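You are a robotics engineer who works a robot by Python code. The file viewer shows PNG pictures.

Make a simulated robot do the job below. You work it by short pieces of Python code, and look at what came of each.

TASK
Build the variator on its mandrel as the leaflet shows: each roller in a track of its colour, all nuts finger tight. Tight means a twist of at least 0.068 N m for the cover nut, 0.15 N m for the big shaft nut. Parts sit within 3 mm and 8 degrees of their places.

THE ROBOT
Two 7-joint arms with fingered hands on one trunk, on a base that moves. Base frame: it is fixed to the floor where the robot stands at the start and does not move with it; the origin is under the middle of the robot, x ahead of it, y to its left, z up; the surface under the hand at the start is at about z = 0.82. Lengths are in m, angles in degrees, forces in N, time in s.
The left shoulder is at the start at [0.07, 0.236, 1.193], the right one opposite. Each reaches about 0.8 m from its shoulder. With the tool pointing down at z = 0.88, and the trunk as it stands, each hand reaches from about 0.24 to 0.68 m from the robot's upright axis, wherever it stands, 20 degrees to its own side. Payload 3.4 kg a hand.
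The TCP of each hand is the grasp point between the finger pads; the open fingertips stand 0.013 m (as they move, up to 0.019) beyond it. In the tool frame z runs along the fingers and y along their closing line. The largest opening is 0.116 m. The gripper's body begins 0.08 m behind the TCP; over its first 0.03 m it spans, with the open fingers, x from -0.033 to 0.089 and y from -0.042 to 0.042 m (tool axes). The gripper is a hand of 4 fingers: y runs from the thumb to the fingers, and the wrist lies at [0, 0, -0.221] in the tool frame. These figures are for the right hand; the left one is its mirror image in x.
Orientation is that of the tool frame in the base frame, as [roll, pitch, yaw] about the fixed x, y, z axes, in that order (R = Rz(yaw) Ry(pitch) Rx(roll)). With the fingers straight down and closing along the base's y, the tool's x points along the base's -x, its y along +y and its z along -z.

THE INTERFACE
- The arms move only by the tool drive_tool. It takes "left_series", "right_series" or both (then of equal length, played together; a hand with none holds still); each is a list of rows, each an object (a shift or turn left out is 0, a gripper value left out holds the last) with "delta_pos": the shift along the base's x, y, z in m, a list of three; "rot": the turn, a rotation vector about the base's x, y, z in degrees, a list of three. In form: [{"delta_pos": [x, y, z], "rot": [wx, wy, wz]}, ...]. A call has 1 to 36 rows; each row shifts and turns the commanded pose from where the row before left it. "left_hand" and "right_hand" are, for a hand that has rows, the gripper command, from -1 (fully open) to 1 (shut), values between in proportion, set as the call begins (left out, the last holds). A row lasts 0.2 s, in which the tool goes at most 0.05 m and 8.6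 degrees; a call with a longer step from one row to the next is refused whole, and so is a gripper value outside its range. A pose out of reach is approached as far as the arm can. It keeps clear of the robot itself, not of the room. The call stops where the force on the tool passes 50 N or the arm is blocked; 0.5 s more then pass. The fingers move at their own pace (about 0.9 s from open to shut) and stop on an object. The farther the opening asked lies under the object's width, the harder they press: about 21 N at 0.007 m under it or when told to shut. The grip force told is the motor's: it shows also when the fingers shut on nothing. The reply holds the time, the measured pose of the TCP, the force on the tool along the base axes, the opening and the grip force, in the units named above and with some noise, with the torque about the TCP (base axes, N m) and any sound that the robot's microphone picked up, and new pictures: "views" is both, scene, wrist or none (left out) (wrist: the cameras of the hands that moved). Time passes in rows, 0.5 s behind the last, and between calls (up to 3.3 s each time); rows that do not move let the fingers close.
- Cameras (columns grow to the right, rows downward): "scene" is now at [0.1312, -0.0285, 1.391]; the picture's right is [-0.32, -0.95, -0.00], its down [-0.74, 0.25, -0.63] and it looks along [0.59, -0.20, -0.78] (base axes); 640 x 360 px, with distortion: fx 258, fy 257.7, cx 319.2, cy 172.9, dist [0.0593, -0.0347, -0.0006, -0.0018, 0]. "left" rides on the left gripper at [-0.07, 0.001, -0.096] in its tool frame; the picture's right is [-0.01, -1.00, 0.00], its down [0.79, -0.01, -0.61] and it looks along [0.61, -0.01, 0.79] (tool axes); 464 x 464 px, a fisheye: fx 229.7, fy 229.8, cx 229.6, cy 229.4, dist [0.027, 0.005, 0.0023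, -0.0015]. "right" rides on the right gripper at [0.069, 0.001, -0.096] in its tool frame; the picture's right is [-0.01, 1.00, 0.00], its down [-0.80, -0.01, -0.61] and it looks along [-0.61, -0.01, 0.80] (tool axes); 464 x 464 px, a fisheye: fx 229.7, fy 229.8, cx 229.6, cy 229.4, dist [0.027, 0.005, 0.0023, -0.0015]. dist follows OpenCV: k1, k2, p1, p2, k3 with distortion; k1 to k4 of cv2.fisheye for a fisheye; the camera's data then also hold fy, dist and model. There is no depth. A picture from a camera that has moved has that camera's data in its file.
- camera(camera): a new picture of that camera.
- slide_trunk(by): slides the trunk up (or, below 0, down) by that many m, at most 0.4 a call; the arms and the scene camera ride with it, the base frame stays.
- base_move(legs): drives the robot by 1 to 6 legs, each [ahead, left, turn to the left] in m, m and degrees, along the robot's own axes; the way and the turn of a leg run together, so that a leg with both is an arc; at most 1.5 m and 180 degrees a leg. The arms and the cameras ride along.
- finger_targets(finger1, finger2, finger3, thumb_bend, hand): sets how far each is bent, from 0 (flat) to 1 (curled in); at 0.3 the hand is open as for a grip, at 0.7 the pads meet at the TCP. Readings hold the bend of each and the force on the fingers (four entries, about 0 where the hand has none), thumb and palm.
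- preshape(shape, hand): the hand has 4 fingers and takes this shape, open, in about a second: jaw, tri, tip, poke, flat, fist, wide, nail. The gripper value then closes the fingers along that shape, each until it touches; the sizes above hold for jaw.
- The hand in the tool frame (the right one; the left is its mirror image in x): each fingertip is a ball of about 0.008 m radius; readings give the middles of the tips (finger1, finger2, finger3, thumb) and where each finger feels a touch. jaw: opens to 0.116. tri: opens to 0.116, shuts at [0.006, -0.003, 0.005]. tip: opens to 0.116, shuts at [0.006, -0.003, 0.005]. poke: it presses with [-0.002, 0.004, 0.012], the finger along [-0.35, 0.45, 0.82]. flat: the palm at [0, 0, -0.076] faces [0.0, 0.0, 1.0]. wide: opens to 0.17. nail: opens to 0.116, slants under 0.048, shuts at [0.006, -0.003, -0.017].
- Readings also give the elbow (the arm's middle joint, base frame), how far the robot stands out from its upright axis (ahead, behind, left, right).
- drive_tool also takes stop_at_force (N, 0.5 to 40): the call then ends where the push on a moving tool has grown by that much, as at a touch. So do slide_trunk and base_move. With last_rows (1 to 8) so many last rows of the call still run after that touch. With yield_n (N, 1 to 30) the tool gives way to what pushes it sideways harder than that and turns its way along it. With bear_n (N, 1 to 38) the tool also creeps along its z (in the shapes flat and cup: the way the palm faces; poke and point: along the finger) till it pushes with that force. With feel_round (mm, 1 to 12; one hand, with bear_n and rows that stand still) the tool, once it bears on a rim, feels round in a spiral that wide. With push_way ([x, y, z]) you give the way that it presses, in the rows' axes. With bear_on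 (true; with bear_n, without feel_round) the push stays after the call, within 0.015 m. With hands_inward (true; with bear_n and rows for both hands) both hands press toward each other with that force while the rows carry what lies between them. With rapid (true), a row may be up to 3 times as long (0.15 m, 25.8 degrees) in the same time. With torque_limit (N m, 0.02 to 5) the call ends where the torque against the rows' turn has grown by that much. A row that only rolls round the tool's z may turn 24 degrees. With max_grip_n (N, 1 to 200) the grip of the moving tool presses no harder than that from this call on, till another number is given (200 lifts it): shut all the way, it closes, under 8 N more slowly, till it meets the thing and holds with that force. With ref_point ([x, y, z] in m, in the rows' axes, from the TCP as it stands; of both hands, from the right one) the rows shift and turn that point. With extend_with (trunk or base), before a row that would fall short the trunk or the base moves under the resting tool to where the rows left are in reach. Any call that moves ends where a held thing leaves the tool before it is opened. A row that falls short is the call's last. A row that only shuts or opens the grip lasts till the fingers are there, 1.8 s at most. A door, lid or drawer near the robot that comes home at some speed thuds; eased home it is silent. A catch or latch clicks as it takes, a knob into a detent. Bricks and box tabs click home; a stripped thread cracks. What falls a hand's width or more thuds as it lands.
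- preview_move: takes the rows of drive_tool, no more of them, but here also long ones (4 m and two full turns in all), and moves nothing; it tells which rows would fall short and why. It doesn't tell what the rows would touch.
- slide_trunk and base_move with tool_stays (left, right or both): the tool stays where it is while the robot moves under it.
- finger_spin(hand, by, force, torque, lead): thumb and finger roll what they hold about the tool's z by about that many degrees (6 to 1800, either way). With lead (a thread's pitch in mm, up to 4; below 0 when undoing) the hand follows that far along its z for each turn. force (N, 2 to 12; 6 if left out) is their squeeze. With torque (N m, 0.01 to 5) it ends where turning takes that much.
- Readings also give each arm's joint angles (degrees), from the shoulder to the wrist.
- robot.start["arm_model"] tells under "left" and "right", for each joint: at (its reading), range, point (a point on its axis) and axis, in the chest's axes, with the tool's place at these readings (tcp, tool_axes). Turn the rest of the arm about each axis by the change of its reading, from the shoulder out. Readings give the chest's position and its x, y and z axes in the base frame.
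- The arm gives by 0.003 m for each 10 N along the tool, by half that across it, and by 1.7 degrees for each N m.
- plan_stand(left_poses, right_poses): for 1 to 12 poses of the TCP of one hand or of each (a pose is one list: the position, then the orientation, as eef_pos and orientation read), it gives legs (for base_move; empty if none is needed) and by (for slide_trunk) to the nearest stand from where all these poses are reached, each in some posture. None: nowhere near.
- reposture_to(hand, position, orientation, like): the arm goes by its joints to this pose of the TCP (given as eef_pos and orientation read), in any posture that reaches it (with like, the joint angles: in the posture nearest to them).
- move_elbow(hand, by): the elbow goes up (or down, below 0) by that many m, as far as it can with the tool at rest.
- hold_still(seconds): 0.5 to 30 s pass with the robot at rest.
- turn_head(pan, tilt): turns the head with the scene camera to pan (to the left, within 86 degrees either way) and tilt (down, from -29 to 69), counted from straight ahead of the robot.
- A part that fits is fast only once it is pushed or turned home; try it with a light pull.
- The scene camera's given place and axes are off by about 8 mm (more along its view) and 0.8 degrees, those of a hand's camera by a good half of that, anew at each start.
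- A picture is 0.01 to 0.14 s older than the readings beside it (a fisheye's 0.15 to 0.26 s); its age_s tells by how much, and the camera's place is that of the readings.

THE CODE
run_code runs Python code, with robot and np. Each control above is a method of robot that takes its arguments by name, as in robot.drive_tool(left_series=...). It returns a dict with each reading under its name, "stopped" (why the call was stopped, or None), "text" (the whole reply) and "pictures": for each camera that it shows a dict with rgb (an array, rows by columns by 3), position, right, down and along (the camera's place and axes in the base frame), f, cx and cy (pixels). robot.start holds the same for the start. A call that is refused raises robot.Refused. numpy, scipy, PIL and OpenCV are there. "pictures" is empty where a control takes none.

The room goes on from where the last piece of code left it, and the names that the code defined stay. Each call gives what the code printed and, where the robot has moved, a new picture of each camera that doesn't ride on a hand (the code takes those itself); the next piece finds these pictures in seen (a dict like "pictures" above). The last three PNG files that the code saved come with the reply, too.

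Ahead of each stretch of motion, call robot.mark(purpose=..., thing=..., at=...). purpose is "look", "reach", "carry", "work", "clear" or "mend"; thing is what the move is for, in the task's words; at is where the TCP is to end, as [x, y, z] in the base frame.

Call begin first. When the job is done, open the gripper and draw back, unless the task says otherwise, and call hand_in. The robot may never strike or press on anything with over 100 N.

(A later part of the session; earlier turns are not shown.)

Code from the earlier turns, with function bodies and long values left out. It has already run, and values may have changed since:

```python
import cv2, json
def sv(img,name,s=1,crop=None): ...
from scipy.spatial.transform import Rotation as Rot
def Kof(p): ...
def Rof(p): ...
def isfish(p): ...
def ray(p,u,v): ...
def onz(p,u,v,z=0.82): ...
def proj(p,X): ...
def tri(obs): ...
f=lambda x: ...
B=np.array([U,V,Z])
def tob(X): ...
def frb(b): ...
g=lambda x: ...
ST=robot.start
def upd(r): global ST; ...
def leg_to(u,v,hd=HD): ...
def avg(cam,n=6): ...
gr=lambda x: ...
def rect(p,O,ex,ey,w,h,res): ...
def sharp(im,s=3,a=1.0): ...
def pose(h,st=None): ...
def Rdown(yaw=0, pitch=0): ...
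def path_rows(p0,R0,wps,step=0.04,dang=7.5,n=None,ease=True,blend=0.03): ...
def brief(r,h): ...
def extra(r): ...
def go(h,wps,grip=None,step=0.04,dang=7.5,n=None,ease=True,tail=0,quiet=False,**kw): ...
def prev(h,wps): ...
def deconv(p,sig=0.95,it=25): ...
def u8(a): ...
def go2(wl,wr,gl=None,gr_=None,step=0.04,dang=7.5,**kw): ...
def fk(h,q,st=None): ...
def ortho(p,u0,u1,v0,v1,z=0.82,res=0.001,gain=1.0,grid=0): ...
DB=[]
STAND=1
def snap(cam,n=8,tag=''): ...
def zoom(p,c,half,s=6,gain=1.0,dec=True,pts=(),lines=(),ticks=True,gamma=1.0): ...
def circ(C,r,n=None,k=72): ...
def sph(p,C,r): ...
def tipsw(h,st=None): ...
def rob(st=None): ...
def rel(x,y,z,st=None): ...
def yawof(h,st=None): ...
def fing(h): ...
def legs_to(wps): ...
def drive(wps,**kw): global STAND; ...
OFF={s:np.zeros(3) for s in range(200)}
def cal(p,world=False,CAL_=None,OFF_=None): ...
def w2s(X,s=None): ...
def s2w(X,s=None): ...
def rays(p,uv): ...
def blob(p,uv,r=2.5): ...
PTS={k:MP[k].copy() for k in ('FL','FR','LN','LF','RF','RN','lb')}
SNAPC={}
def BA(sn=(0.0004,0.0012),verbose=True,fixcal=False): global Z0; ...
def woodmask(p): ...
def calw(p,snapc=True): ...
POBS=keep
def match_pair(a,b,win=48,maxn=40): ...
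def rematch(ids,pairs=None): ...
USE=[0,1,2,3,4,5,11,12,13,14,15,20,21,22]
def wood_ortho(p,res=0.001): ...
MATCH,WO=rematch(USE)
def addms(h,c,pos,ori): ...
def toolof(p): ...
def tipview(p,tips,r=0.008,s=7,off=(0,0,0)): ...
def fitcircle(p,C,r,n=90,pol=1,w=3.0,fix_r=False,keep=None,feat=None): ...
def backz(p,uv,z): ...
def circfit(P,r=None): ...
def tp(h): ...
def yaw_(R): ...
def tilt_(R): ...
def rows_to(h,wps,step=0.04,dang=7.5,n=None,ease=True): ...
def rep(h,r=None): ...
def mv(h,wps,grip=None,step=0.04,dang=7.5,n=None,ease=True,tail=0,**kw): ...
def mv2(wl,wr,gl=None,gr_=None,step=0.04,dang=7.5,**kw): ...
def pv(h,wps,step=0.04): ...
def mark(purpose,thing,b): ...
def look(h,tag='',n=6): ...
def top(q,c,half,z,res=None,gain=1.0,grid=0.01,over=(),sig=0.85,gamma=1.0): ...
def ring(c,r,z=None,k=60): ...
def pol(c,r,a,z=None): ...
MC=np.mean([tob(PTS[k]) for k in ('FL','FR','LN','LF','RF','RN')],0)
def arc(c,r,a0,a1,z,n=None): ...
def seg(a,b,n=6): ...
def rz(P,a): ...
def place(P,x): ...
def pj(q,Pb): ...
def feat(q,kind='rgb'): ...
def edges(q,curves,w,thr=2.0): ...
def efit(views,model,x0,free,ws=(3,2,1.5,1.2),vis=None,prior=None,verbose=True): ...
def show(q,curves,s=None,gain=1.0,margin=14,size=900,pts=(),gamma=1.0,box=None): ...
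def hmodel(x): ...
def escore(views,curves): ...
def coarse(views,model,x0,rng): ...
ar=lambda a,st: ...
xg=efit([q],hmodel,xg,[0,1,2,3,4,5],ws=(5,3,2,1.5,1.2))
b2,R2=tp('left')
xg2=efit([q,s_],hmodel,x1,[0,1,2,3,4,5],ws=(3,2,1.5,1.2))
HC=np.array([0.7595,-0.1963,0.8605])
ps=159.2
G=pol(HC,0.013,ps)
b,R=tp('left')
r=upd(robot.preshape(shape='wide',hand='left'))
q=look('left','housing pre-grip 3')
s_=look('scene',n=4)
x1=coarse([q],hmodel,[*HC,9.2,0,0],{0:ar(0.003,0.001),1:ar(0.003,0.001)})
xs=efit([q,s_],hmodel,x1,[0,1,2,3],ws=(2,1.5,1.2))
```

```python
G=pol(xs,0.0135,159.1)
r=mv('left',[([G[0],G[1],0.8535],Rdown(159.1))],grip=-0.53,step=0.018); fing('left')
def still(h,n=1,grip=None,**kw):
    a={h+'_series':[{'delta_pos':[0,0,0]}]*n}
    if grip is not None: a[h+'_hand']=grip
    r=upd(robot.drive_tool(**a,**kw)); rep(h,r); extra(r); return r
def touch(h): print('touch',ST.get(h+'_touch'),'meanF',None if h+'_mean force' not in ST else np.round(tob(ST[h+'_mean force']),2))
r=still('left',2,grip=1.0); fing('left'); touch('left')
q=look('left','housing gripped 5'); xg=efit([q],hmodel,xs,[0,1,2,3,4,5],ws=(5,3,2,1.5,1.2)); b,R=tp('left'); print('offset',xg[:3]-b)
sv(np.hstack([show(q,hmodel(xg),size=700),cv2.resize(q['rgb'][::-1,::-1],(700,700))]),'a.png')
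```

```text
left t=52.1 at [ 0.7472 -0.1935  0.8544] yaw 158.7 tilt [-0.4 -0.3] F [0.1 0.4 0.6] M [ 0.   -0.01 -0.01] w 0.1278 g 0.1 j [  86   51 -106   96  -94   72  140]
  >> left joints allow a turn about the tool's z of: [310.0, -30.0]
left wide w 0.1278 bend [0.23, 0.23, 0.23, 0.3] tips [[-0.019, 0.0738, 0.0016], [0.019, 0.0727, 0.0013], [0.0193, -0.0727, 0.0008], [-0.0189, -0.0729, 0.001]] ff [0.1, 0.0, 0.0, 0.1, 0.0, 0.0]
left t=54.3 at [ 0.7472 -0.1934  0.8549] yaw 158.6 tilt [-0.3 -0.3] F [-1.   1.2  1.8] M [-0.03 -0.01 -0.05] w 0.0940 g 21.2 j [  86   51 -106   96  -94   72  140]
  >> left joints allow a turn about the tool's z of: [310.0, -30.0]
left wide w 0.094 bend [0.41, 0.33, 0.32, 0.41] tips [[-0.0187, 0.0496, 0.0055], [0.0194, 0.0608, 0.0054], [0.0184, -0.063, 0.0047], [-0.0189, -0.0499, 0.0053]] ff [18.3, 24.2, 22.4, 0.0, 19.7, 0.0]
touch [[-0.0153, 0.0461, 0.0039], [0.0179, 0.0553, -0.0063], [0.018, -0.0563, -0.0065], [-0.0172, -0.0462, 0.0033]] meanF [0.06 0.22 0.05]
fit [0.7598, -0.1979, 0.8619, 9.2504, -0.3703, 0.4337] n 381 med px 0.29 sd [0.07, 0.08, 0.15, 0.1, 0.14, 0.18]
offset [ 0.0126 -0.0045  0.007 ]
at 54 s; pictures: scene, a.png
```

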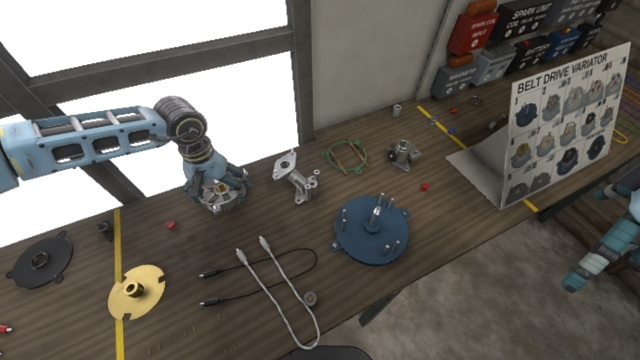

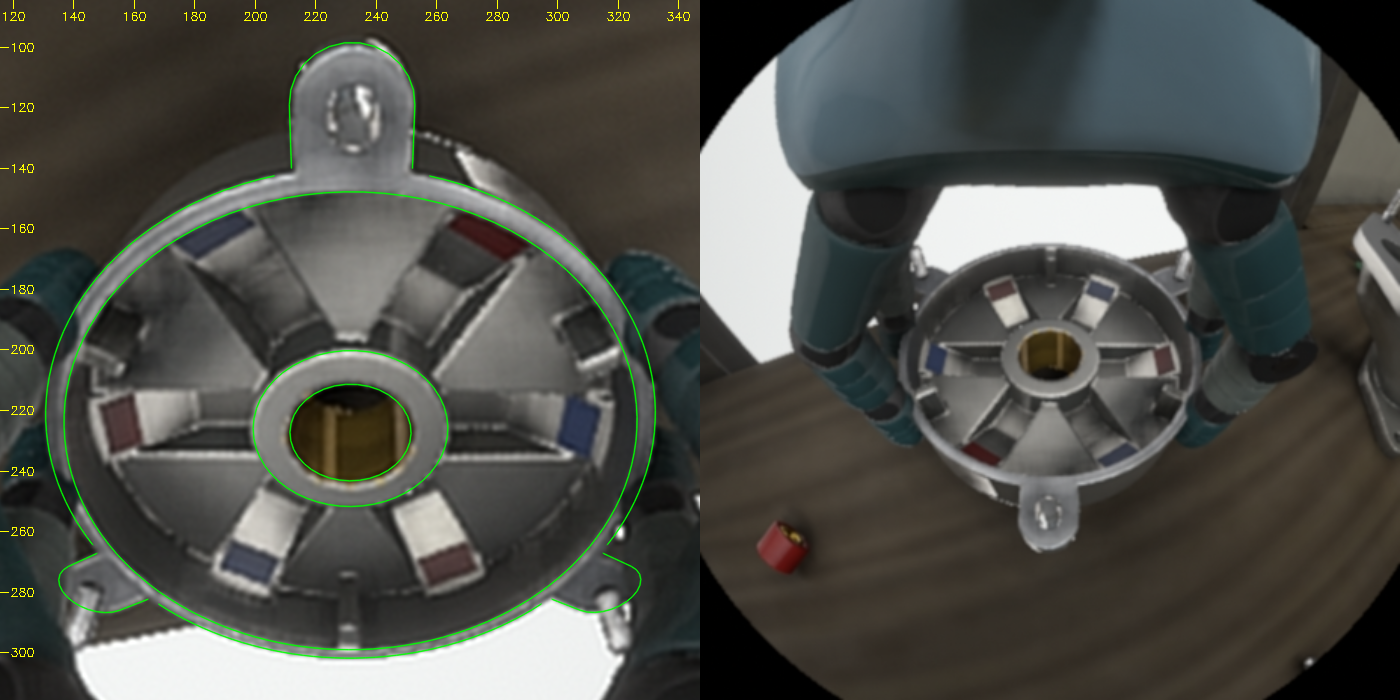

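```python
b,R=tp('left'); mark('carry','variator housing',[MC[0],MC[1],0.875])
r=mv('left',[(b+[-0.002,0,0.02],None),(b+[-0.03,0,0.07],None)],step=0.02,tail=2); fing('left'); touch('left')
q=look('left','housing lifted'); b2,R2=tp('left'); xg2=efit([q],hmodel,xg+np.r_[b2-b,0,0,0],[0,1,2,3,4,5],ws=(5,3,2,1.5,1.2)); print('offset',xg2[:3]-b2)
sv(show(q,hmodel(xg2),size=700),'a.png')
for yw in (179.4,59.4):
    G=pol(MC,0.0135,yw)
    pv('left',[([0.60,-0.24,0.975],Rdown((2*159+yw)/3)),([0.53,-0.38,0.985],Rdown((159+4*yw)/5)),([G[0],G[1],0.98],Rdown(yw)),([G[0],G[1],0.875],None)])
```

```text
left t=55.8 at [ 0.7206 -0.193   0.9248] yaw 158.7 tilt [-0.4 -0.2] F [ 0.3 -0.7 -6. ] M [0.02 0.05 0.01] w 0.0939 g 20.9 j [  93   56 -103  106  -91   80  145]
  >> left joints allow a turn about the tool's z of: [310.0, -20.0]
left wide w 0.0939 bend [0.41, 0.33, 0.32, 0.41] tips [[-0.0187, 0.0496, 0.0055], [0.0194, 0.0608, 0.0054], [0.0184, -0.063, 0.0047], [-0.0189, -0.0499, 0.0053]] ff [18.5, 24.2, 22.1, 0.1, 19.8, 0.0]
touch [[-0.0155, 0.0453, 0.004], [0.0182, 0.0555, -0.0059], [0.0176, -0.0565, -0.0056], [-0.0168, -0.0454, 0.0036]] meanF [-0.8   0.36 -4.73]
fit [0.7335, -0.1975, 0.9313, 9.4374, -0.009, 0.9353] n 384 med px 0.30 sd [0.07, 0.07, 0.14, 0.11, 0.13, 0.15]
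offset [ 0.0128 -0.0045  0.0065]
preview left : left hand would fall short: row 10, 11, 12, 13, 14 (row 10: the arm would meet the robot's body; short by 0.038 m and 2.0 degrees; another posture of the arm reaches the last pose; with extend_with the robot looks for a place from which the rows are in reach)
preview left : every row is in reach
at 56 s; pictures: scene, a.png
```

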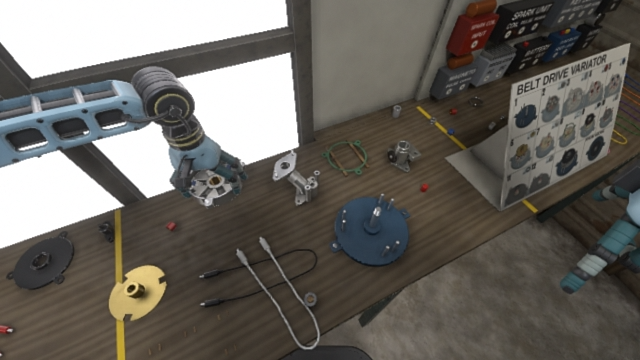

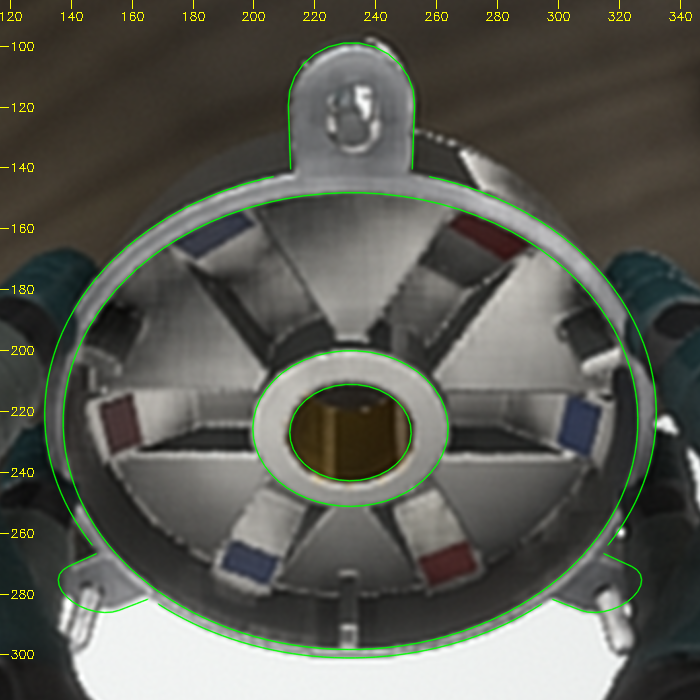

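```python
RB=Rot.from_matrix(B)   # base->bench
def xR(x): return Rot.from_rotvec(np.radians([x[4],x[5],0]))*Rot.from_euler('z',x[3],degrees=True)
def inhand(h,x,tool=None):
    b,R=tool or tp(h); Rb=RB*R; return Rb.inv().apply(np.asarray(x[:3])-b),Rb.inv()*xR(x)
def toolfor(IH,x):
    Rb=xR(x)*IH[1].inv(); return np.asarray(x[:3])-Rb.apply(IH[0]),RB.inv()*Rb
def predx(h,IH):
    b,R=tp(h); Rb=RB*R; Ro=Rb*IH[1]; z=Ro.apply([0,0,1]); ax=np.cross([0,0,1],z); ax=ax/max(np.linalg.norm(ax),1e-9)*np.arccos(np.clip(z[2],-1,1)); yaw=(Rot.from_rotvec(-ax)*Ro).as_euler('xyz',degrees=True)[2]
    return np.r_[b+Rb.apply(IH[0]),yaw,np.degrees(ax[:2])]
xa=xg2.copy(); xa[4:6]=0.5*xa[4:6]     # it was level when gripped; trust the fit's tilt by half
IH=inhand('left',xa); print(IH[0],predx('left',IH))
T=toolfor(IH,[MC[0],MC[1],0.975,-90,0,0]); print(T[0],yaw_(T[1]),tilt_(T[1]))
r=mv('left',[([0.60,-0.24,0.975],Rdown(126)),([0.535,-0.38,0.98],Rdown(82)),T],step=0.035,dang=7); fing('left')
q=look('left','housing over mandrel'); s_=look('scene',n=4)
xp=predx('left',IH); xq=efit([q],hmodel,xp,[0,1,2,3,4,5],ws=(3,2,1.5,1.2)); print(xp)
pins=[tob(PTS[k]) for k in ('FL','FR','LN','LF','RF','RN')]
sv(np.hstack([zoom(q,(232,200),190,2.4,1.2,lines=[pj(q,c) for c in hmodel(xq)],pts=pj(q,pins)),show(s_,hmodel(xq),size=912,pts=pins,margin=50)]),'a.png')
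```

```text
[ 0.0136 -0.0005 -0.0066] [ 0.7335 -0.1975  0.9313  9.4374 -0.0045  0.4677]
[ 0.5208 -0.4689  0.9684] 59.29594537818656 [-0.2055 -0.0528]
left t=60.6 at [ 0.5184 -0.4698  0.9686] yaw 59.7 tilt [-0.  -0.4] F [-0.8 -0.4 -5.2] M [ 0.08 -0.01  0.02] w 0.0926 g 21.1 j [ 94  -1 -95  84 -86  85  81]
  >> left joints allow a turn about the tool's z of: [250.0, -90.0]
left wide w 0.0926 bend [0.41, 0.33, 0.33, 0.41] tips [[-0.0187, 0.0491, 0.0055], [0.0194, 0.0608, 0.0054], [0.0186, -0.0619, 0.0044], [-0.0189, -0.0499, 0.0053]] ff [18.9, 23.8, 22.5, 0.1, 21.2, 0.0]
fit [0.5114, -0.482, 0.9753, -90.127, -0.2306, 0.1815] n 384 med px 0.29 sd [0.07, 0.08, 0.16, 0.1, 0.15, 0.14]
[  0.512   -0.4817   0.9753 -89.6336  -0.3151  -0.1563]
at 61 s; pictures: scene, a.png
```

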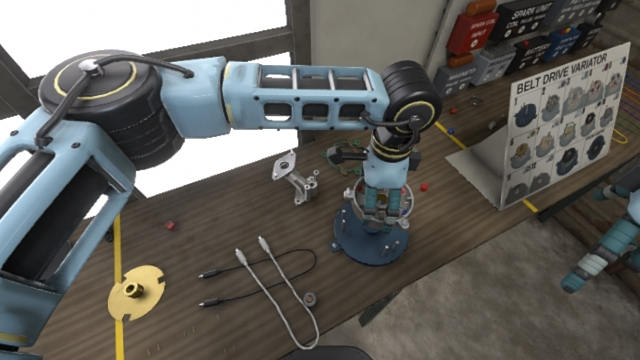

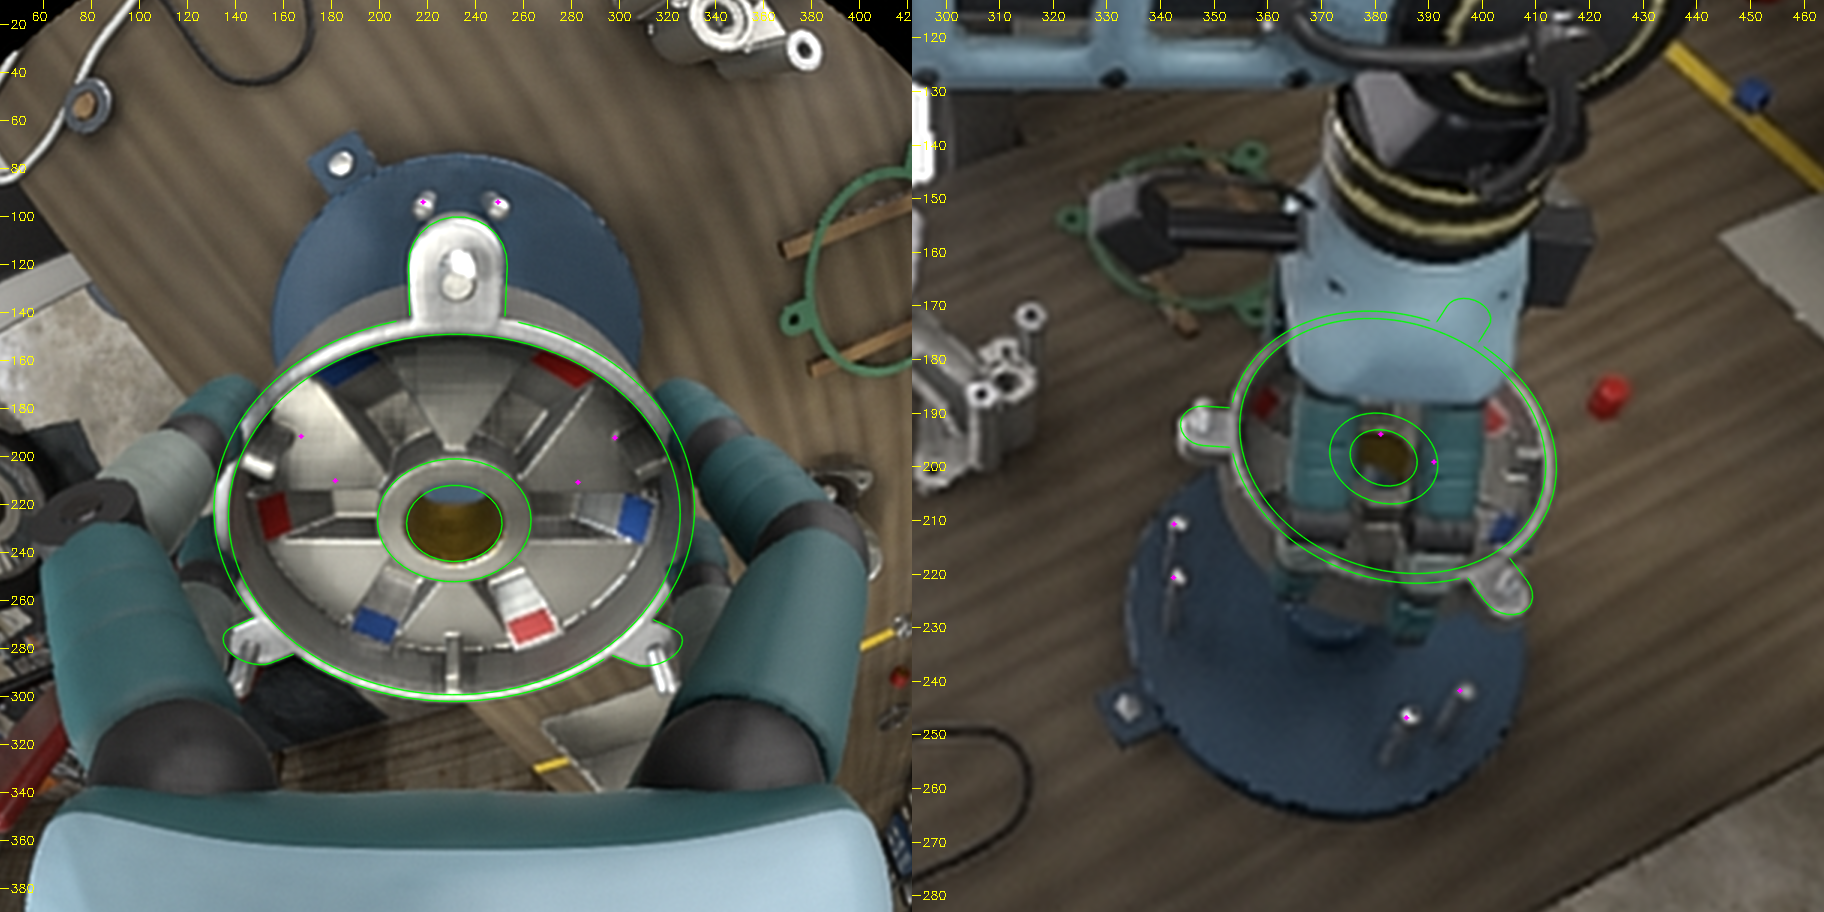

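```python
IH=inhand('left',xq*[1,1,1,1,0.7,0.7])
T1=toolfor(IH,[MC[0]-0.0003,MC[1]-0.0005,0.958,-90,0,0]); T2=toolfor(IH,[MC[0]-0.0003,MC[1]-0.0005,0.912,-90,0,0])
r=mv('left',[T1,T2],step=0.012,stop_at_force=6); touch('left')
q=look('left','housing entering'); s_=look('scene',n=4)
xp=predx('left',IH); xq=efit([q],hmodel,xp,[0,1,2,3,4,5],ws=(3,2,1.5,1.2)); print(xp)
SH=[ring([MC[0],MC[1],0.917],0.005)]
sv(np.hstack([zoom(q,(232,190),125,3.6,1.1,lines=[pj(q,c) for c in hmodel(xq)+SH],pts=pj(q,pins)),show(s_,hmodel(xq),size=900,pts=pins,margin=20)]),'a.png')
```

```text
left t=63.8 at [ 0.5197 -0.4685  0.9051] yaw 59.8 tilt [ 0. -0.] F [ 0.1  0.4 -5. ] M [ 0.09 -0.05 -0.02] w 0.0926 g 21.4 j [  88   -2 -100   82  -91   80   80]
  >> left joints allow a turn about the tool's z of: [250.0, -90.0]
touch [[-0.0167, 0.0451, 0.0051], [0.0176, 0.0548, -0.0063], [0.0178, -0.0564, -0.0057], [-0.017, -0.0458, 0.0045]] meanF None
fit [0.5128, -0.481, 0.9115, -89.9724, 0.0361, 0.0733] n 372 med px 0.28 sd [0.07, 0.09, 0.18, 0.1, 0.17, 0.14]
[  0.5127  -0.4808   0.9117 -90.0132   0.1878   0.0648]
at 64 s; pictures: scene, a.png
```

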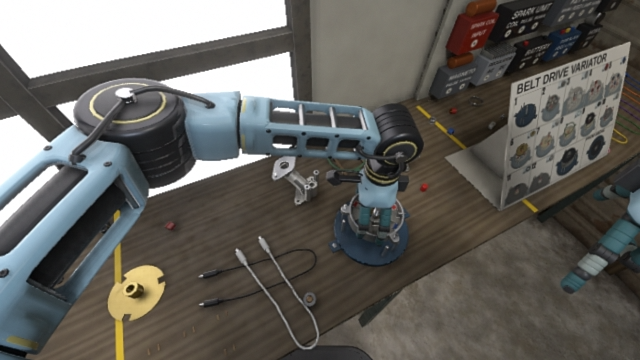

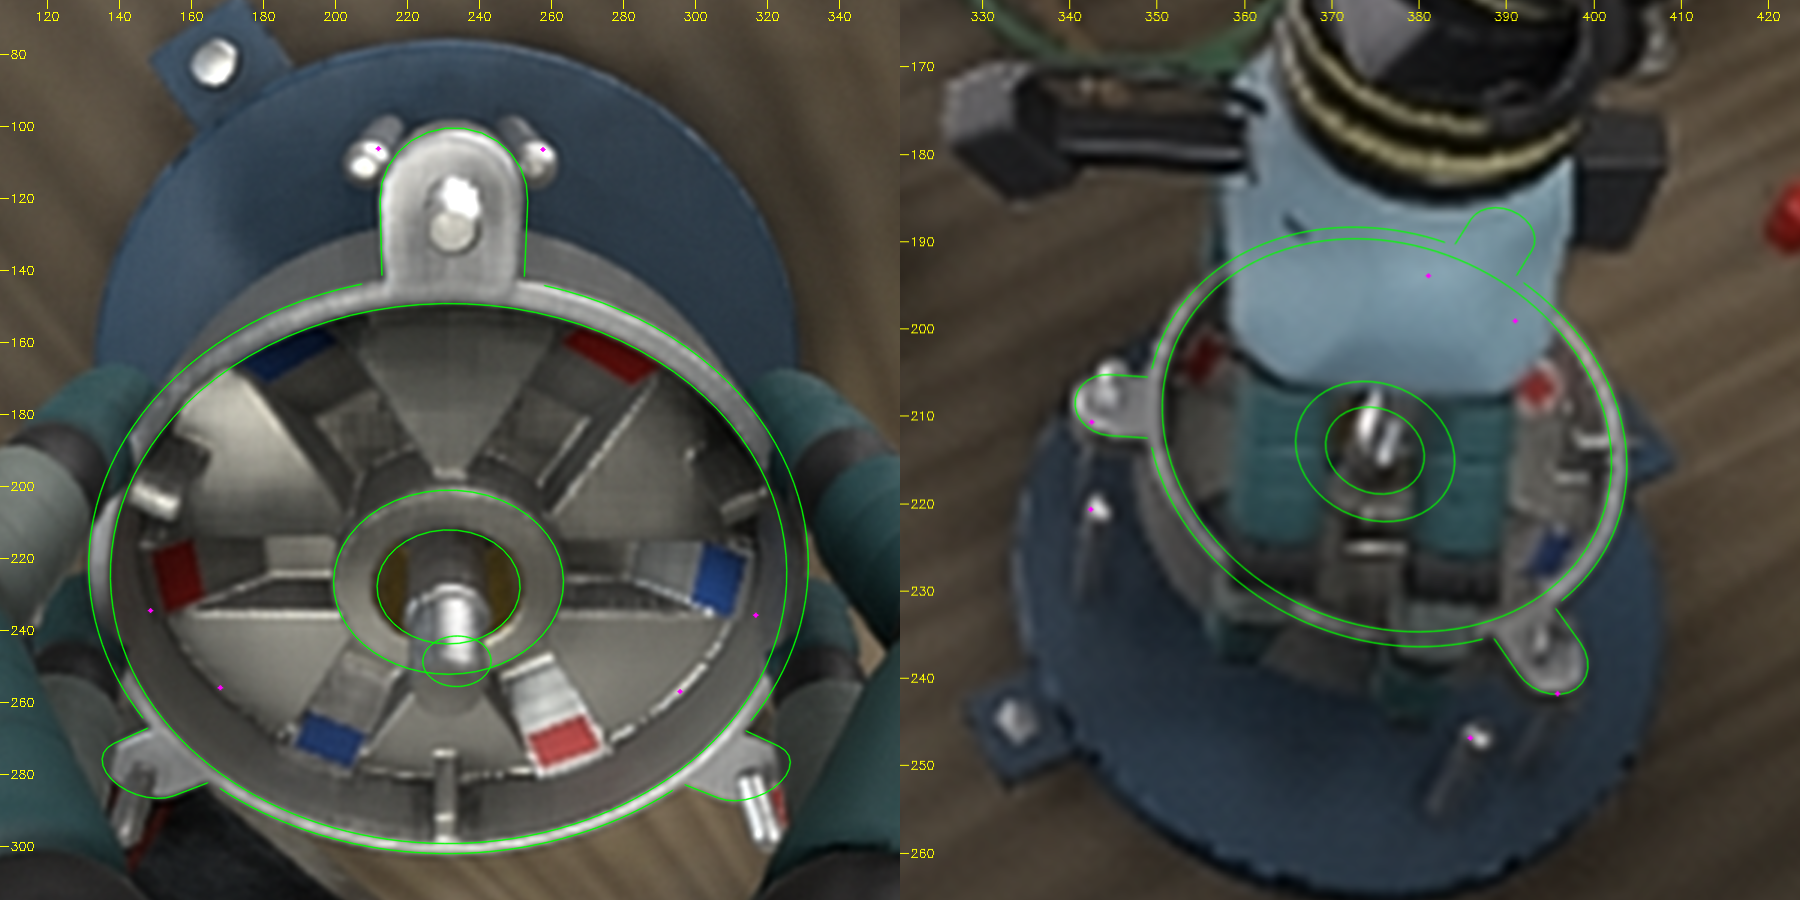

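```python
for p in DB[23:]: print(p['id'],p['cam'],p['tag'],end=' | ')
idq=q['id']; ids_=s_['id']; ido=[p['id'] for p in DB if p['tag']=='housing over mandrel'][0]
POBS+= [('LN',idq,np.array((208.5,110.0)),0.7),('LF',idq,np.array((255.8,110.5)),0.7),('lb',idq,np.array((166.3,82)),0.7),('LN',ido,np.array((218.5,95.5)),0.5),('LF',ido,np.array((249.6,96)),0.5),('lb',ido,np.array((183.5,78)),0.5)]
for i in (ido+1,ids_):
    for k in ('FL','LN','lb'):
        uv=proj(calw(DB[i]),PTS[k])[0]+[0.7,0]; POBS.append((k,i,np.array(blob(DB[i],uv,2.0)),0.4))
new=[23,ido-2,ido-1,ido,ido+1,idq,ids_]; new=[i for i in new if i not in USE]
M2,_=rematch([11,13,14,20,22,3]+new,pairs=lambda i,j:(i in new) or (j in new)); MATCH+=M2; USE+=new
print([(m['a'],m['b'],len(m['d'])) for m in M2])
s=BA(sn=(0.0009,0.002))
for i in USE: print(i,DB[i]['cam'],DB[i]['tag'],'dpos',np.round(tob(calw(DB[i])['position']-calw(DB[i],False)['position'])*1e3,2),'drot',np.round(np.degrees(tob(Rof(DB[i])@SNAPC[i][3:])),3))
for k in PTS: print(k,tob(PTS[k]))
```

```text
23 left over housing | 24 left housing gripped | 25 left housing gripped | 26 left housing lifted | 27 left housing after slip | 28 scene  | 29 left housing pre-grip 2 | 30 left housing gripped 2 | 31 left housing gripped 3 | 32 left housing gripped 4 | 33 left housing lifted | 34 scene  | 35 left housing pre-grip 3 | 36 scene  | 37 left housing gripped 5 | 38 left housing lifted | 39 left housing over mandrel | 40 scene  | 41 left housing entering | 42 scene  | [(11, 23, 35), (11, 37, 19), (11, 38, 38), (11, 39, 17), (11, 40, 40), (11, 41, 14), (11, 42, 40), (13, 23, 10), (13, 37, 9), (13, 38, 16), (13, 39, 17), (13, 40, 40), (13, 41, 13), (13, 42, 40), (14, 23, 19), (14, 37, 11), (14, 38, 21), (14, 39, 13), (14, 40, 40), (14, 41, 13), (14, 42, 40),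 (20, 23, 35), (20, 37, 19), (20, 38, 37), (20, 39, 10), (20, 40, 40), (20, 41, 7), (20, 42, 40), (22, 23, 29), (22, 37, 12), (22, 38, 34), (22, 39, 20), (22, 40, 40), (22, 41, 16), (22, 42, 40), (3, 23, 19), (3, 37, 10), (3, 38, 27), (3, 39, 15), (3, 40, 40), (3, 41, 12), (3, 42, 40), (23, 37, 17), (23, 38, 28), (23, 40, 27), (23, 42, 24), (37, 38, 17), (37, 40, 13), (37, 42, 8), (38, 40, 33), (38, 42, 29), (39, 40, 16), (39, 41, 17), (39, 42, 13), (40, 41, 13), (40, 42, 40), (41, 42, 13)]
pt rms 0.48371488087762654 match rms 1.238512059989614 n 6150 Z0 0.8216 +- 0.0004
left t mm [-0.02  4.91 -3.43] r deg [-0.08 -0.32 -0.14]  sd [0.19 0.18 0.27] [0.05 0.05 0.05]
right t mm [-2.89 -1.13  3.54] r deg [-0.46 -0.22  0.09]  sd [0.25 0.19 0.26] [0.06 0.07 0.06]
scene t mm [-4.38  2.36  7.63] r deg [-0.59  0.02 -0.34]  sd [0.5  0.49 0.55] [0.05 0.06 0.06]
stand 0 [ -2.3 -10.5] -0.05; stand 2 [-8.  -7.3] -0.36; 
snap corr rms mm/deg [0.87 0.65 1.13] [0.06  0.076 0.048]
0 scene S0 dpos [ 0.41 -0.66 -0.13] drot [-0.008  0.015  0.062]
1 scene S1 dpos [ 0.66 -0.08 -0.01] drot [ 0.013 -0.004  0.001]
2 left PL dpos [-0.09 -0.62 -0.88] drot [-0.044 -0.113 -0.05 ]
3 right PR dpos [-0.97  1.35 -0.8 ] drot [ 0.03  -0.102  0.023]
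4 scene S2 dpos [-0.33  0.18  0.77] drot [-0.018 -0.013 -0.034]
5 right PR2 dpos [ 0.39  1.19 -0.5 ] drot [ 0.122 -0.047  0.059]
11 left  dpos [ 0.27 -2.25 -0.1 ] drot [-0.104 -0.037  0.018]
12 right  dpos [0.5  2.   1.32] drot [-0.082  0.109 -0.049]
13 scene  dpos [-0.34 -0.32  0.24] drot [-0.049  0.014 -0.009]
14 left  dpos [ 0.07 -0.89  0.18] drot [-0.035 -0.085 -0.057]
15 right  dpos [-0.56  0.09 -0.12] drot [0.085 0.154 0.111]
20 left  dpos [-0.91 -1.47  1.28] drot [-0.007 -0.015 -0.04 ]
21 right  dpos [-0.47  0.08  0.29] drot [-0.02  -0.039  0.033]
22 scene  dpos [0.27 0.16 0.26] drot [ 0.006  0.042 -0.008]
23 left over housing dpos [-1.59 -0.51  2.92] drot [ 0.061 -0.026  0.072]
37 left housing gripped 5 dpos [-0.01  0.02 -0.47] drot [-0.036 -0.003  0.089]
38 left housing lifted dpos [ 1.56 -0.16 -2.61] drot [-0.037  0.131  0.053]
39 left housing over mandrel dpos [-0.33  0.97 -0.41] drot [ 0.004 -0.106 -0.062]
40 scene  dpos [-0.22  0.38 -0.67] drot [ 0.017 -0.04  -0.001]
41 left housing entering dpos [ 1.77  0.18 -0.14] drot [ 0.056  0.171 -0.052]
42 scene  dpos [-0.07  0.35 -0.48] drot [ 0.015 -0.021 -0.004]
FL [ 0.4482 -0.4692  0.8787]
FR [ 0.4481 -0.4932  0.8797]
LN [ 0.5364 -0.4183  0.8796]
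LF [ 0.5577 -0.4306  0.8796]
RF [ 0.5576 -0.532   0.8795]
RN [ 0.5359 -0.5442  0.8799]
lb [ 0.5137 -0.3865  0.8289]
at 64 s; pictures: none, as the robot has not moved
```

```python
SETTLED=[-1]
def settle():
    if ST['t']!=SETTLED[0]: upd(robot.hold_still(seconds=0.5)); SETTLED[0]=ST['t']
def look(h,tag='',n=6):
    settle(); return calw(snap(h,n,tag))
# drop the lagging snapshots from the adjustment
bad={23,37,38,39,41}
MATCH=[m for m in MATCH if m['a'] not in bad and m['b'] not in bad]; POBS=[o for o in POBS if o[1] not in bad]; USE=[i for i in USE if i not in bad]
for i in bad: SNAPC.pop(i,None)
s=BA(sn=(0.0006,0.0015))
q=look('left','housing entering settled'); xq=efit([q],hmodel,predx('left',IH),[0,1,2,3,4,5],ws=(3,2,1.5,1.2))
pins=[tob(PTS[k]) for k in ('FL','FR','LN','LF','RF','RN')]; MC=np.mean(pins,0); print(MC,tob(q['position']),tob(calw(DB[41])['position']))
def mmodel(x):
    rp,zp=x[6:8] if len(x)>6 else MPP
    L=[arc((0,0),rp,a0,a1,zp,50) for a0,a1 in ((-80,80),(100,260))]
    L+=[arc(pol((0,0,0),0.0671,a+s_*10.6),0.003,0,360,0.0575,14) for a in (60,180,300) for s_ in (-1,1)]
    return [place(P,x) for P in L]
xm=efit([calw(DB[i]) for i in (11,12,13,14,22,3)],lambda x:mmodel(x)[:2],[MC[0],MC[1],0.821,0,0,0,0.085,0.012],[0,1,6,7],ws=(3,2,1.5,1.2)); MPP=xm[6:8].copy()
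sv(np.hstack([zoom(q,(232,190),125,3.6,1.1,lines=[pj(q,c) for c in hmodel(xq)+mmodel(xm)+[ring([MC[0],MC[1],0.918],0.005)]],pts=pj(q,pins)),show(calw(DB[14]),mmodel(xm),size=900)]),'a.png')
```

```text
pt rms 0.4522202577004569 match rms 1.2312776631718148 n 4480 Z0 0.8206 +- 0.0004
left t mm [-0.08  4.89 -3.42] r deg [-0.1  -0.29 -0.15]  sd [0.2  0.18 0.26] [0.05 0.05 0.05]
right t mm [-2.9  -1.13  3.58] r deg [-0.45 -0.19  0.06]  sd [0.22 0.18 0.25] [0.05 0.06 0.05]
scene t mm [-4.12  2.21  7.32] r deg [-0.61 -0.03 -0.39]  sd [0.4  0.4  0.42] [0.04 0.05 0.05]
stand 0 [-2.4 -9.3] -0.05; stand 2 [-8.2 -6.8] -0.39; 
snap corr rms mm/deg [0.54 0.49 0.41] [0.053 0.053 0.026]
fit [0.5128, -0.4811, 0.9117, -89.9857, 0.1206, 0.005] n 372 med px 0.28 sd [0.07, 0.1, 0.19, 0.11, 0.18, 0.14]
[ 0.5142 -0.4809  0.8786] [ 0.5531 -0.4091  1.0069] [ 0.5531 -0.409   1.0068]
fit [0.5141, -0.4813, 0.821, 0.0, 0.0, 0.0, 0.0847, 0.0103] n 587 med px 0.16 sd [0.18, 0.17, 0.12, 0.3]
at 64 s; pictures: scene, a.png
```

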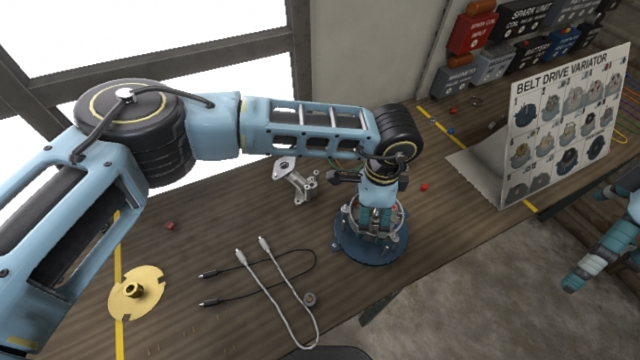

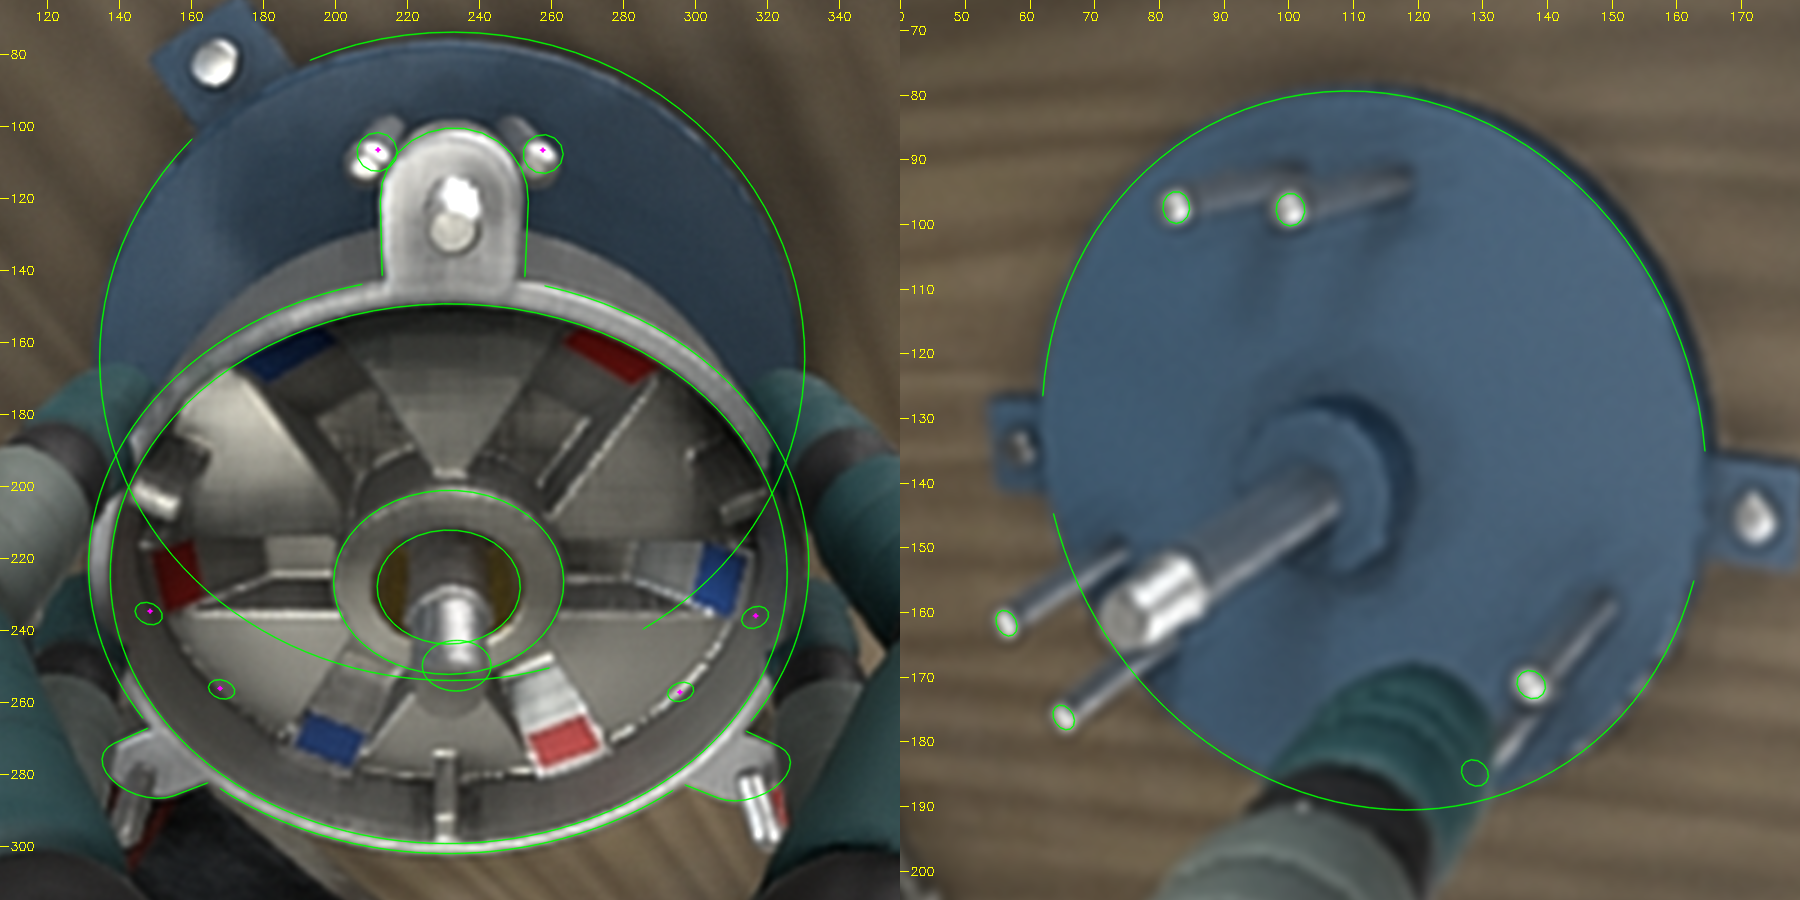

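```python
def mm1(x):
    L=[arc((0,0),MPP[0],0,78,MPP[1],50)[:],arc((0,0),MPP[0],100,150,MPP[1],30),arc((0,0),MPP[0],-25,0,MPP[1],15)]
    L+=[arc(pol((0,0,0),0.0671,60+s_*10.7),0.003,0,360,0.0575,20) for s_ in (-1,1)]
    return [place(P,x) for P in L]
x0=[xm[0]-0.0018,xm[1]-0.0008,0.821,0,0,0]
xa=efit([q],mm1,x0,[0,1],ws=(2.5,2,1.5)); xb=efit([q],mm1,x0,[0,1,2,3],ws=(2.5,2,1.5))
sv(zoom(q,(232,170),(110,105),5,1.1,lines=[pj(q,c) for c in hmodel(xq)+mm1(xb)+[ring([xb[0],xb[1],xb[2]+0.097],0.005)]]),'a.png')
print(tob(s2w(pose('left')[0]))-tp('left')[0])
```

```text
fit [0.5126, -0.4821, 0.821, 0.0, 0.0, 0.0] n 129 med px 0.16 sd [0.1, 0.13]
fit [0.5124, -0.482, 0.8222, -0.3826, 0.0, 0.0] n 129 med px 0.14 sd [0.13, 0.12, 0.56, 0.18]
[ 0.0007  0.0022 -0.0001]
at 64 s; pictures: a.png
```

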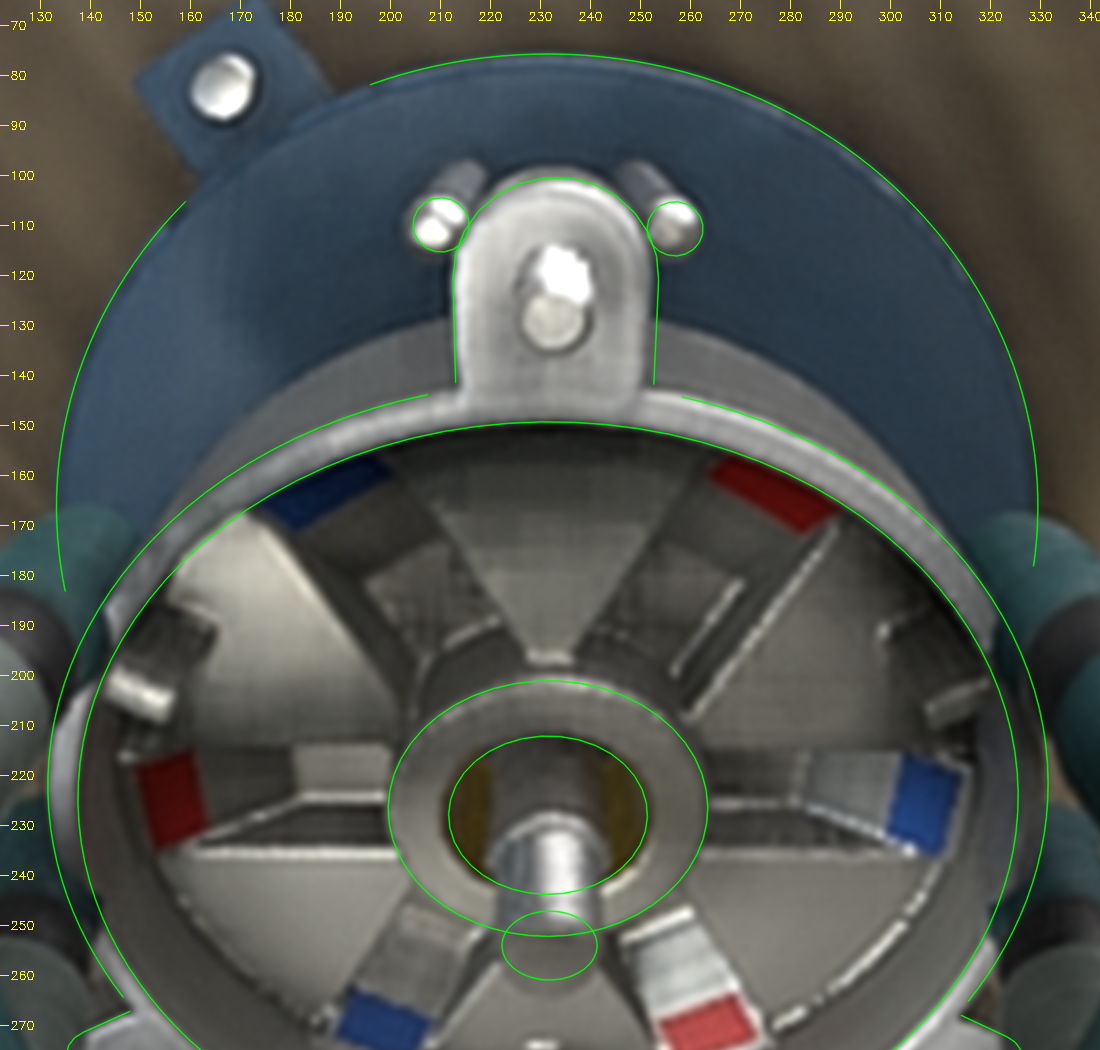

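```python
def dm(h,steps,grip=None,tail=0,**kw):
    """relative rows in bench axes: steps=[(dpos,drot_deg or yaw,n),...]"""
    Ri=Rot.from_rotvec([0,0,-OFF[STAND][2]]); rows=[]
    for d,a,n in steps:
        a=np.array([0,0,a],float) if np.isscalar(a) else np.array(a,float)
        rows+=[{'delta_pos':[float(v) for v in Ri.apply(frb(d))/n],'rot':[float(v) for v in Ri.apply(frb(a))/n]}]*n
    k={h+'_series':rows+[{'delta_pos':[0,0,0]}]*tail}
    if grip is not None: k[h+'_hand']=grip
    r=upd(robot.drive_tool(**k,**kw)); rep(h,r); extra(r); return r
mark('carry','variator housing',[0.5195,-0.469,0.876])
r=dm('left',[([-0.0003,-0.0009,-0.008],-0.1,2),([0,0,-0.027],0,9)],stop_at_force=5.5); touch('left')
q=look('left','housing seated?'); touch('left'); xq=efit([q],hmodel,predx('left',IH),[0,1,2,3,4,5],ws=(3,2,1.5,1.2))
xb2=efit([q],mm1,xb,[0,1,3],ws=(2.5,2,1.5)); s_=look('scene',n=4)
sv(np.hstack([zoom(q,(232,190),125,3.6,1.1,lines=[pj(q,c) for c in hmodel(xq)+mm1(xb2)]),show(s_,[],size=900,margin=25,box=np.array(pins))]),'a.png')
```

```text
left t=66.9 at [ 0.5181 -0.469   0.8816] yaw 59.7 tilt [-0.1 -0. ] F [-0.4 -1.1 -3.1] M [ 0.04 -0.05  0.  ] w 0.0938 g 21.4 j [  86   -3 -102   80  -93   78   80] STOP: stopped in row 10 (left hand): the force on the tool changed by as much as was asked; the commanded pose now lies on the row's line, as far along as the tool got
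  >> left joints allow a turn about the tool's z of: [250.0, -90.0]
  >> stopped in row 10 (left hand): the force on the tool changed by as much as was asked; the commanded pose now lies on the row's line, as far along as the tool got
touch [[-0.0165, 0.0445, 0.0052], [0.0178, 0.055, -0.0052], [0.0182, -0.0558, -0.006], [-0.016, -0.0459, 0.0036]] meanF None
touch [[-0.0168, 0.0453, 0.004], [0.0178, 0.0551, -0.0048], [0.0177, -0.0561, -0.0061], [-0.0159, -0.0466, 0.0047]] meanF [-0.17  0.16 -3.87]
fit [0.5119, -0.4808, 0.8866, -90.1027, -0.4483, 0.4433] n 362 med px 0.29 sd [0.08, 0.11, 0.19, 0.12, 0.19, 0.15]
fit [0.5123, -0.4817, 0.8222, -0.5158, 0.0, 0.0] n 127 med px 0.14 sd [0.12, 0.12, 0.18]
at 67 s; pictures: scene, a.png
```

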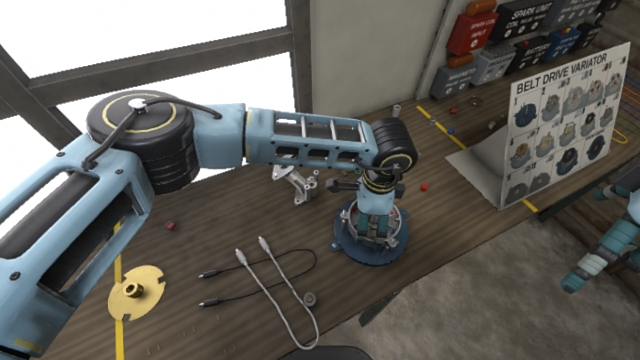

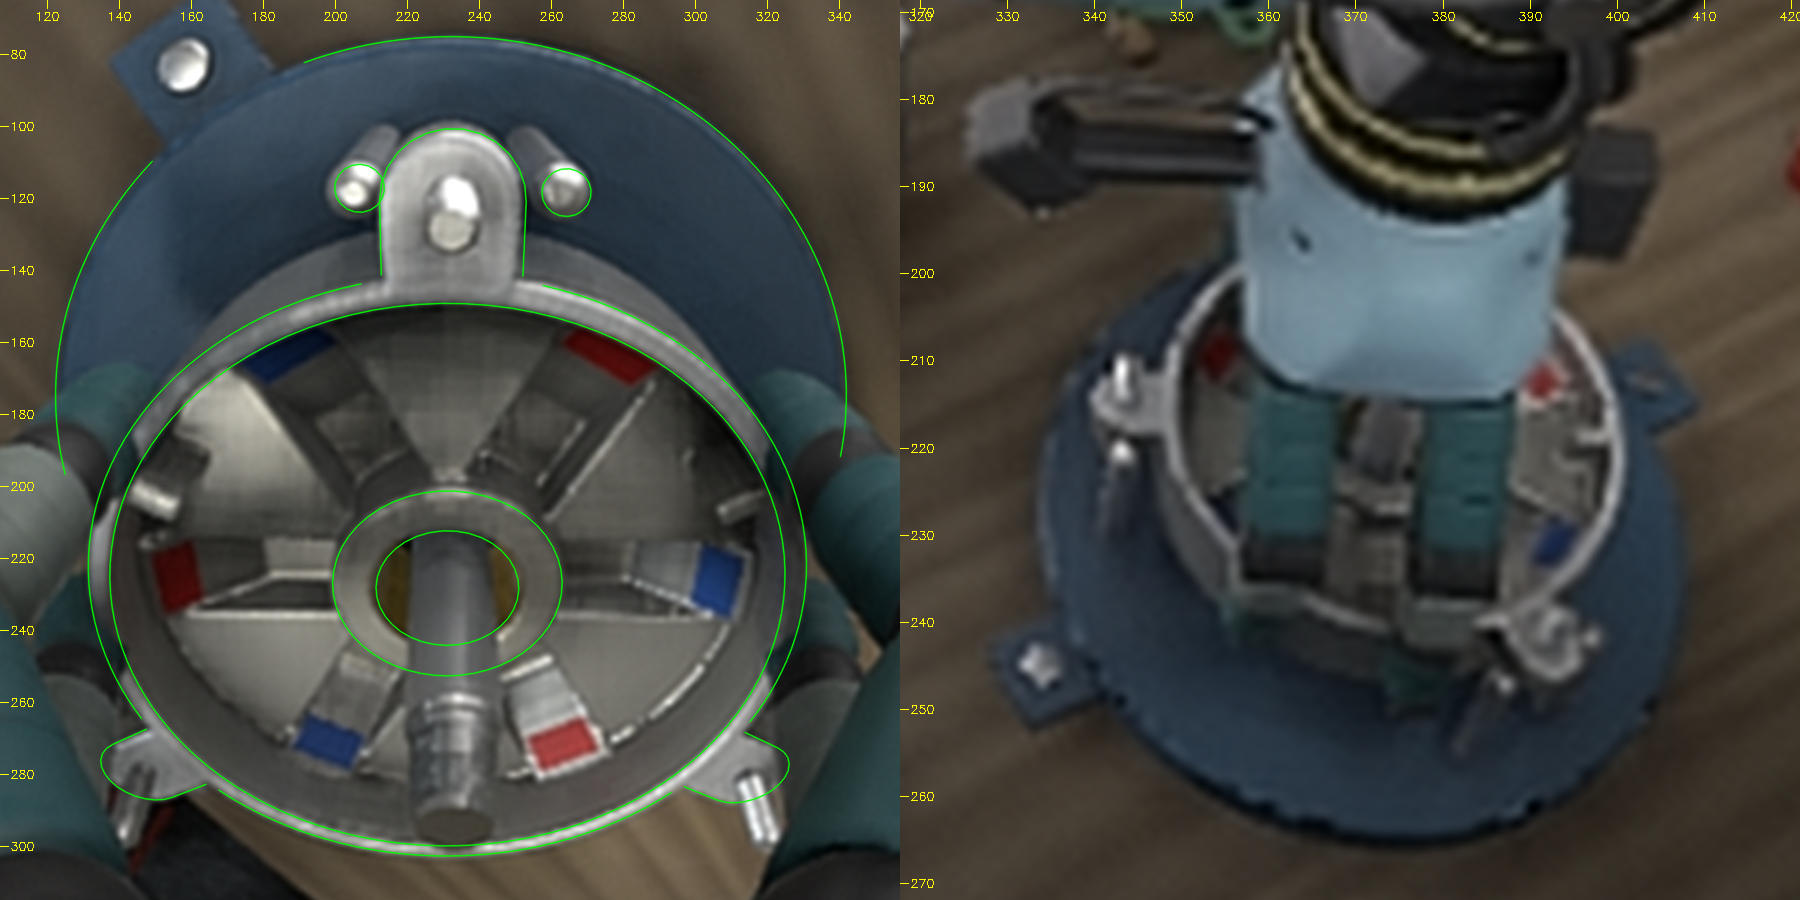

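```python
r=dm('left',[([0.0006,-0.0007,0],-0.15,1),([0,0,-0.004],0,4)],stop_at_force=9); touch('left')
q=look('left','housing seated'); touch('left'); rep('left'); xq=efit([q],hmodel,predx('left',IH),[0,1,2,3,4,5],ws=(3,2,1.5,1.2))
xb2=efit([q],mm1,xb,[0,1,3],ws=(2.5,2,1.5)); rr=look('right',n=4)
sv(np.hstack([zoom(q,(232,190),125,3.6,1.1,lines=[pj(q,c) for c in hmodel(xq)+mm1(xb2)]),show(rr,[],size=900,margin=25,box=np.array(pins))]),'a.png')
```

```text
left t=69.2 at [ 0.5192 -0.469   0.8815] yaw 59.3 tilt [-0.1  0.2] F [-0.3 -1.  -2.1] M [ 0.07 -0.    0.05] w 0.0938 g 20.9 j [  86   -3 -102   80  -92   78   80] STOP: stopped in row 5 (left hand): the force on the tool changed by as much as was asked; the commanded pose now lies on the row's line, as far along as the tool got
  >> left joints allow a turn about the tool's z of: [250.0, -90.0]
  >> stopped in row 5 (left hand): the force on the tool changed by as much as was asked; the commanded pose now lies on the row's line, as far along as the tool got
touch [[-0.0175, 0.0455, 0.0058], [0.018, 0.0553, -0.0048], [0.018, -0.056, -0.0064], [-0.016, -0.0469, 0.0036]] meanF None
touch [[-0.0171, 0.0443, 0.0048], [0.0186, 0.0556, -0.005], [0.0172, -0.0561, -0.0065], [-0.0161, -0.0459, 0.0032]] meanF [-0.27 -0.6  -2.7 ]
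left t=69.7 at [ 0.5191 -0.469   0.8815] yaw 59.3 tilt [-0.1  0.1] F [-0.4 -0.6 -2.3] M [ 0.08 -0.03  0.09] w 0.0938 g 21.1 j [  86   -3 -102   80  -92   78   80]
fit [0.5118, -0.4816, 0.8877, -90.4409, -0.2427, 0.4769] n 365 med px 0.30 sd [0.08, 0.09, 0.18, 0.12, 0.18, 0.14]
fit [0.5116, -0.4822, 0.8222, -0.5131, 0.0, 0.0] n 124 med px 0.15 sd [0.12, 0.11, 0.17]
at 70 s; pictures: scene, a.png
```

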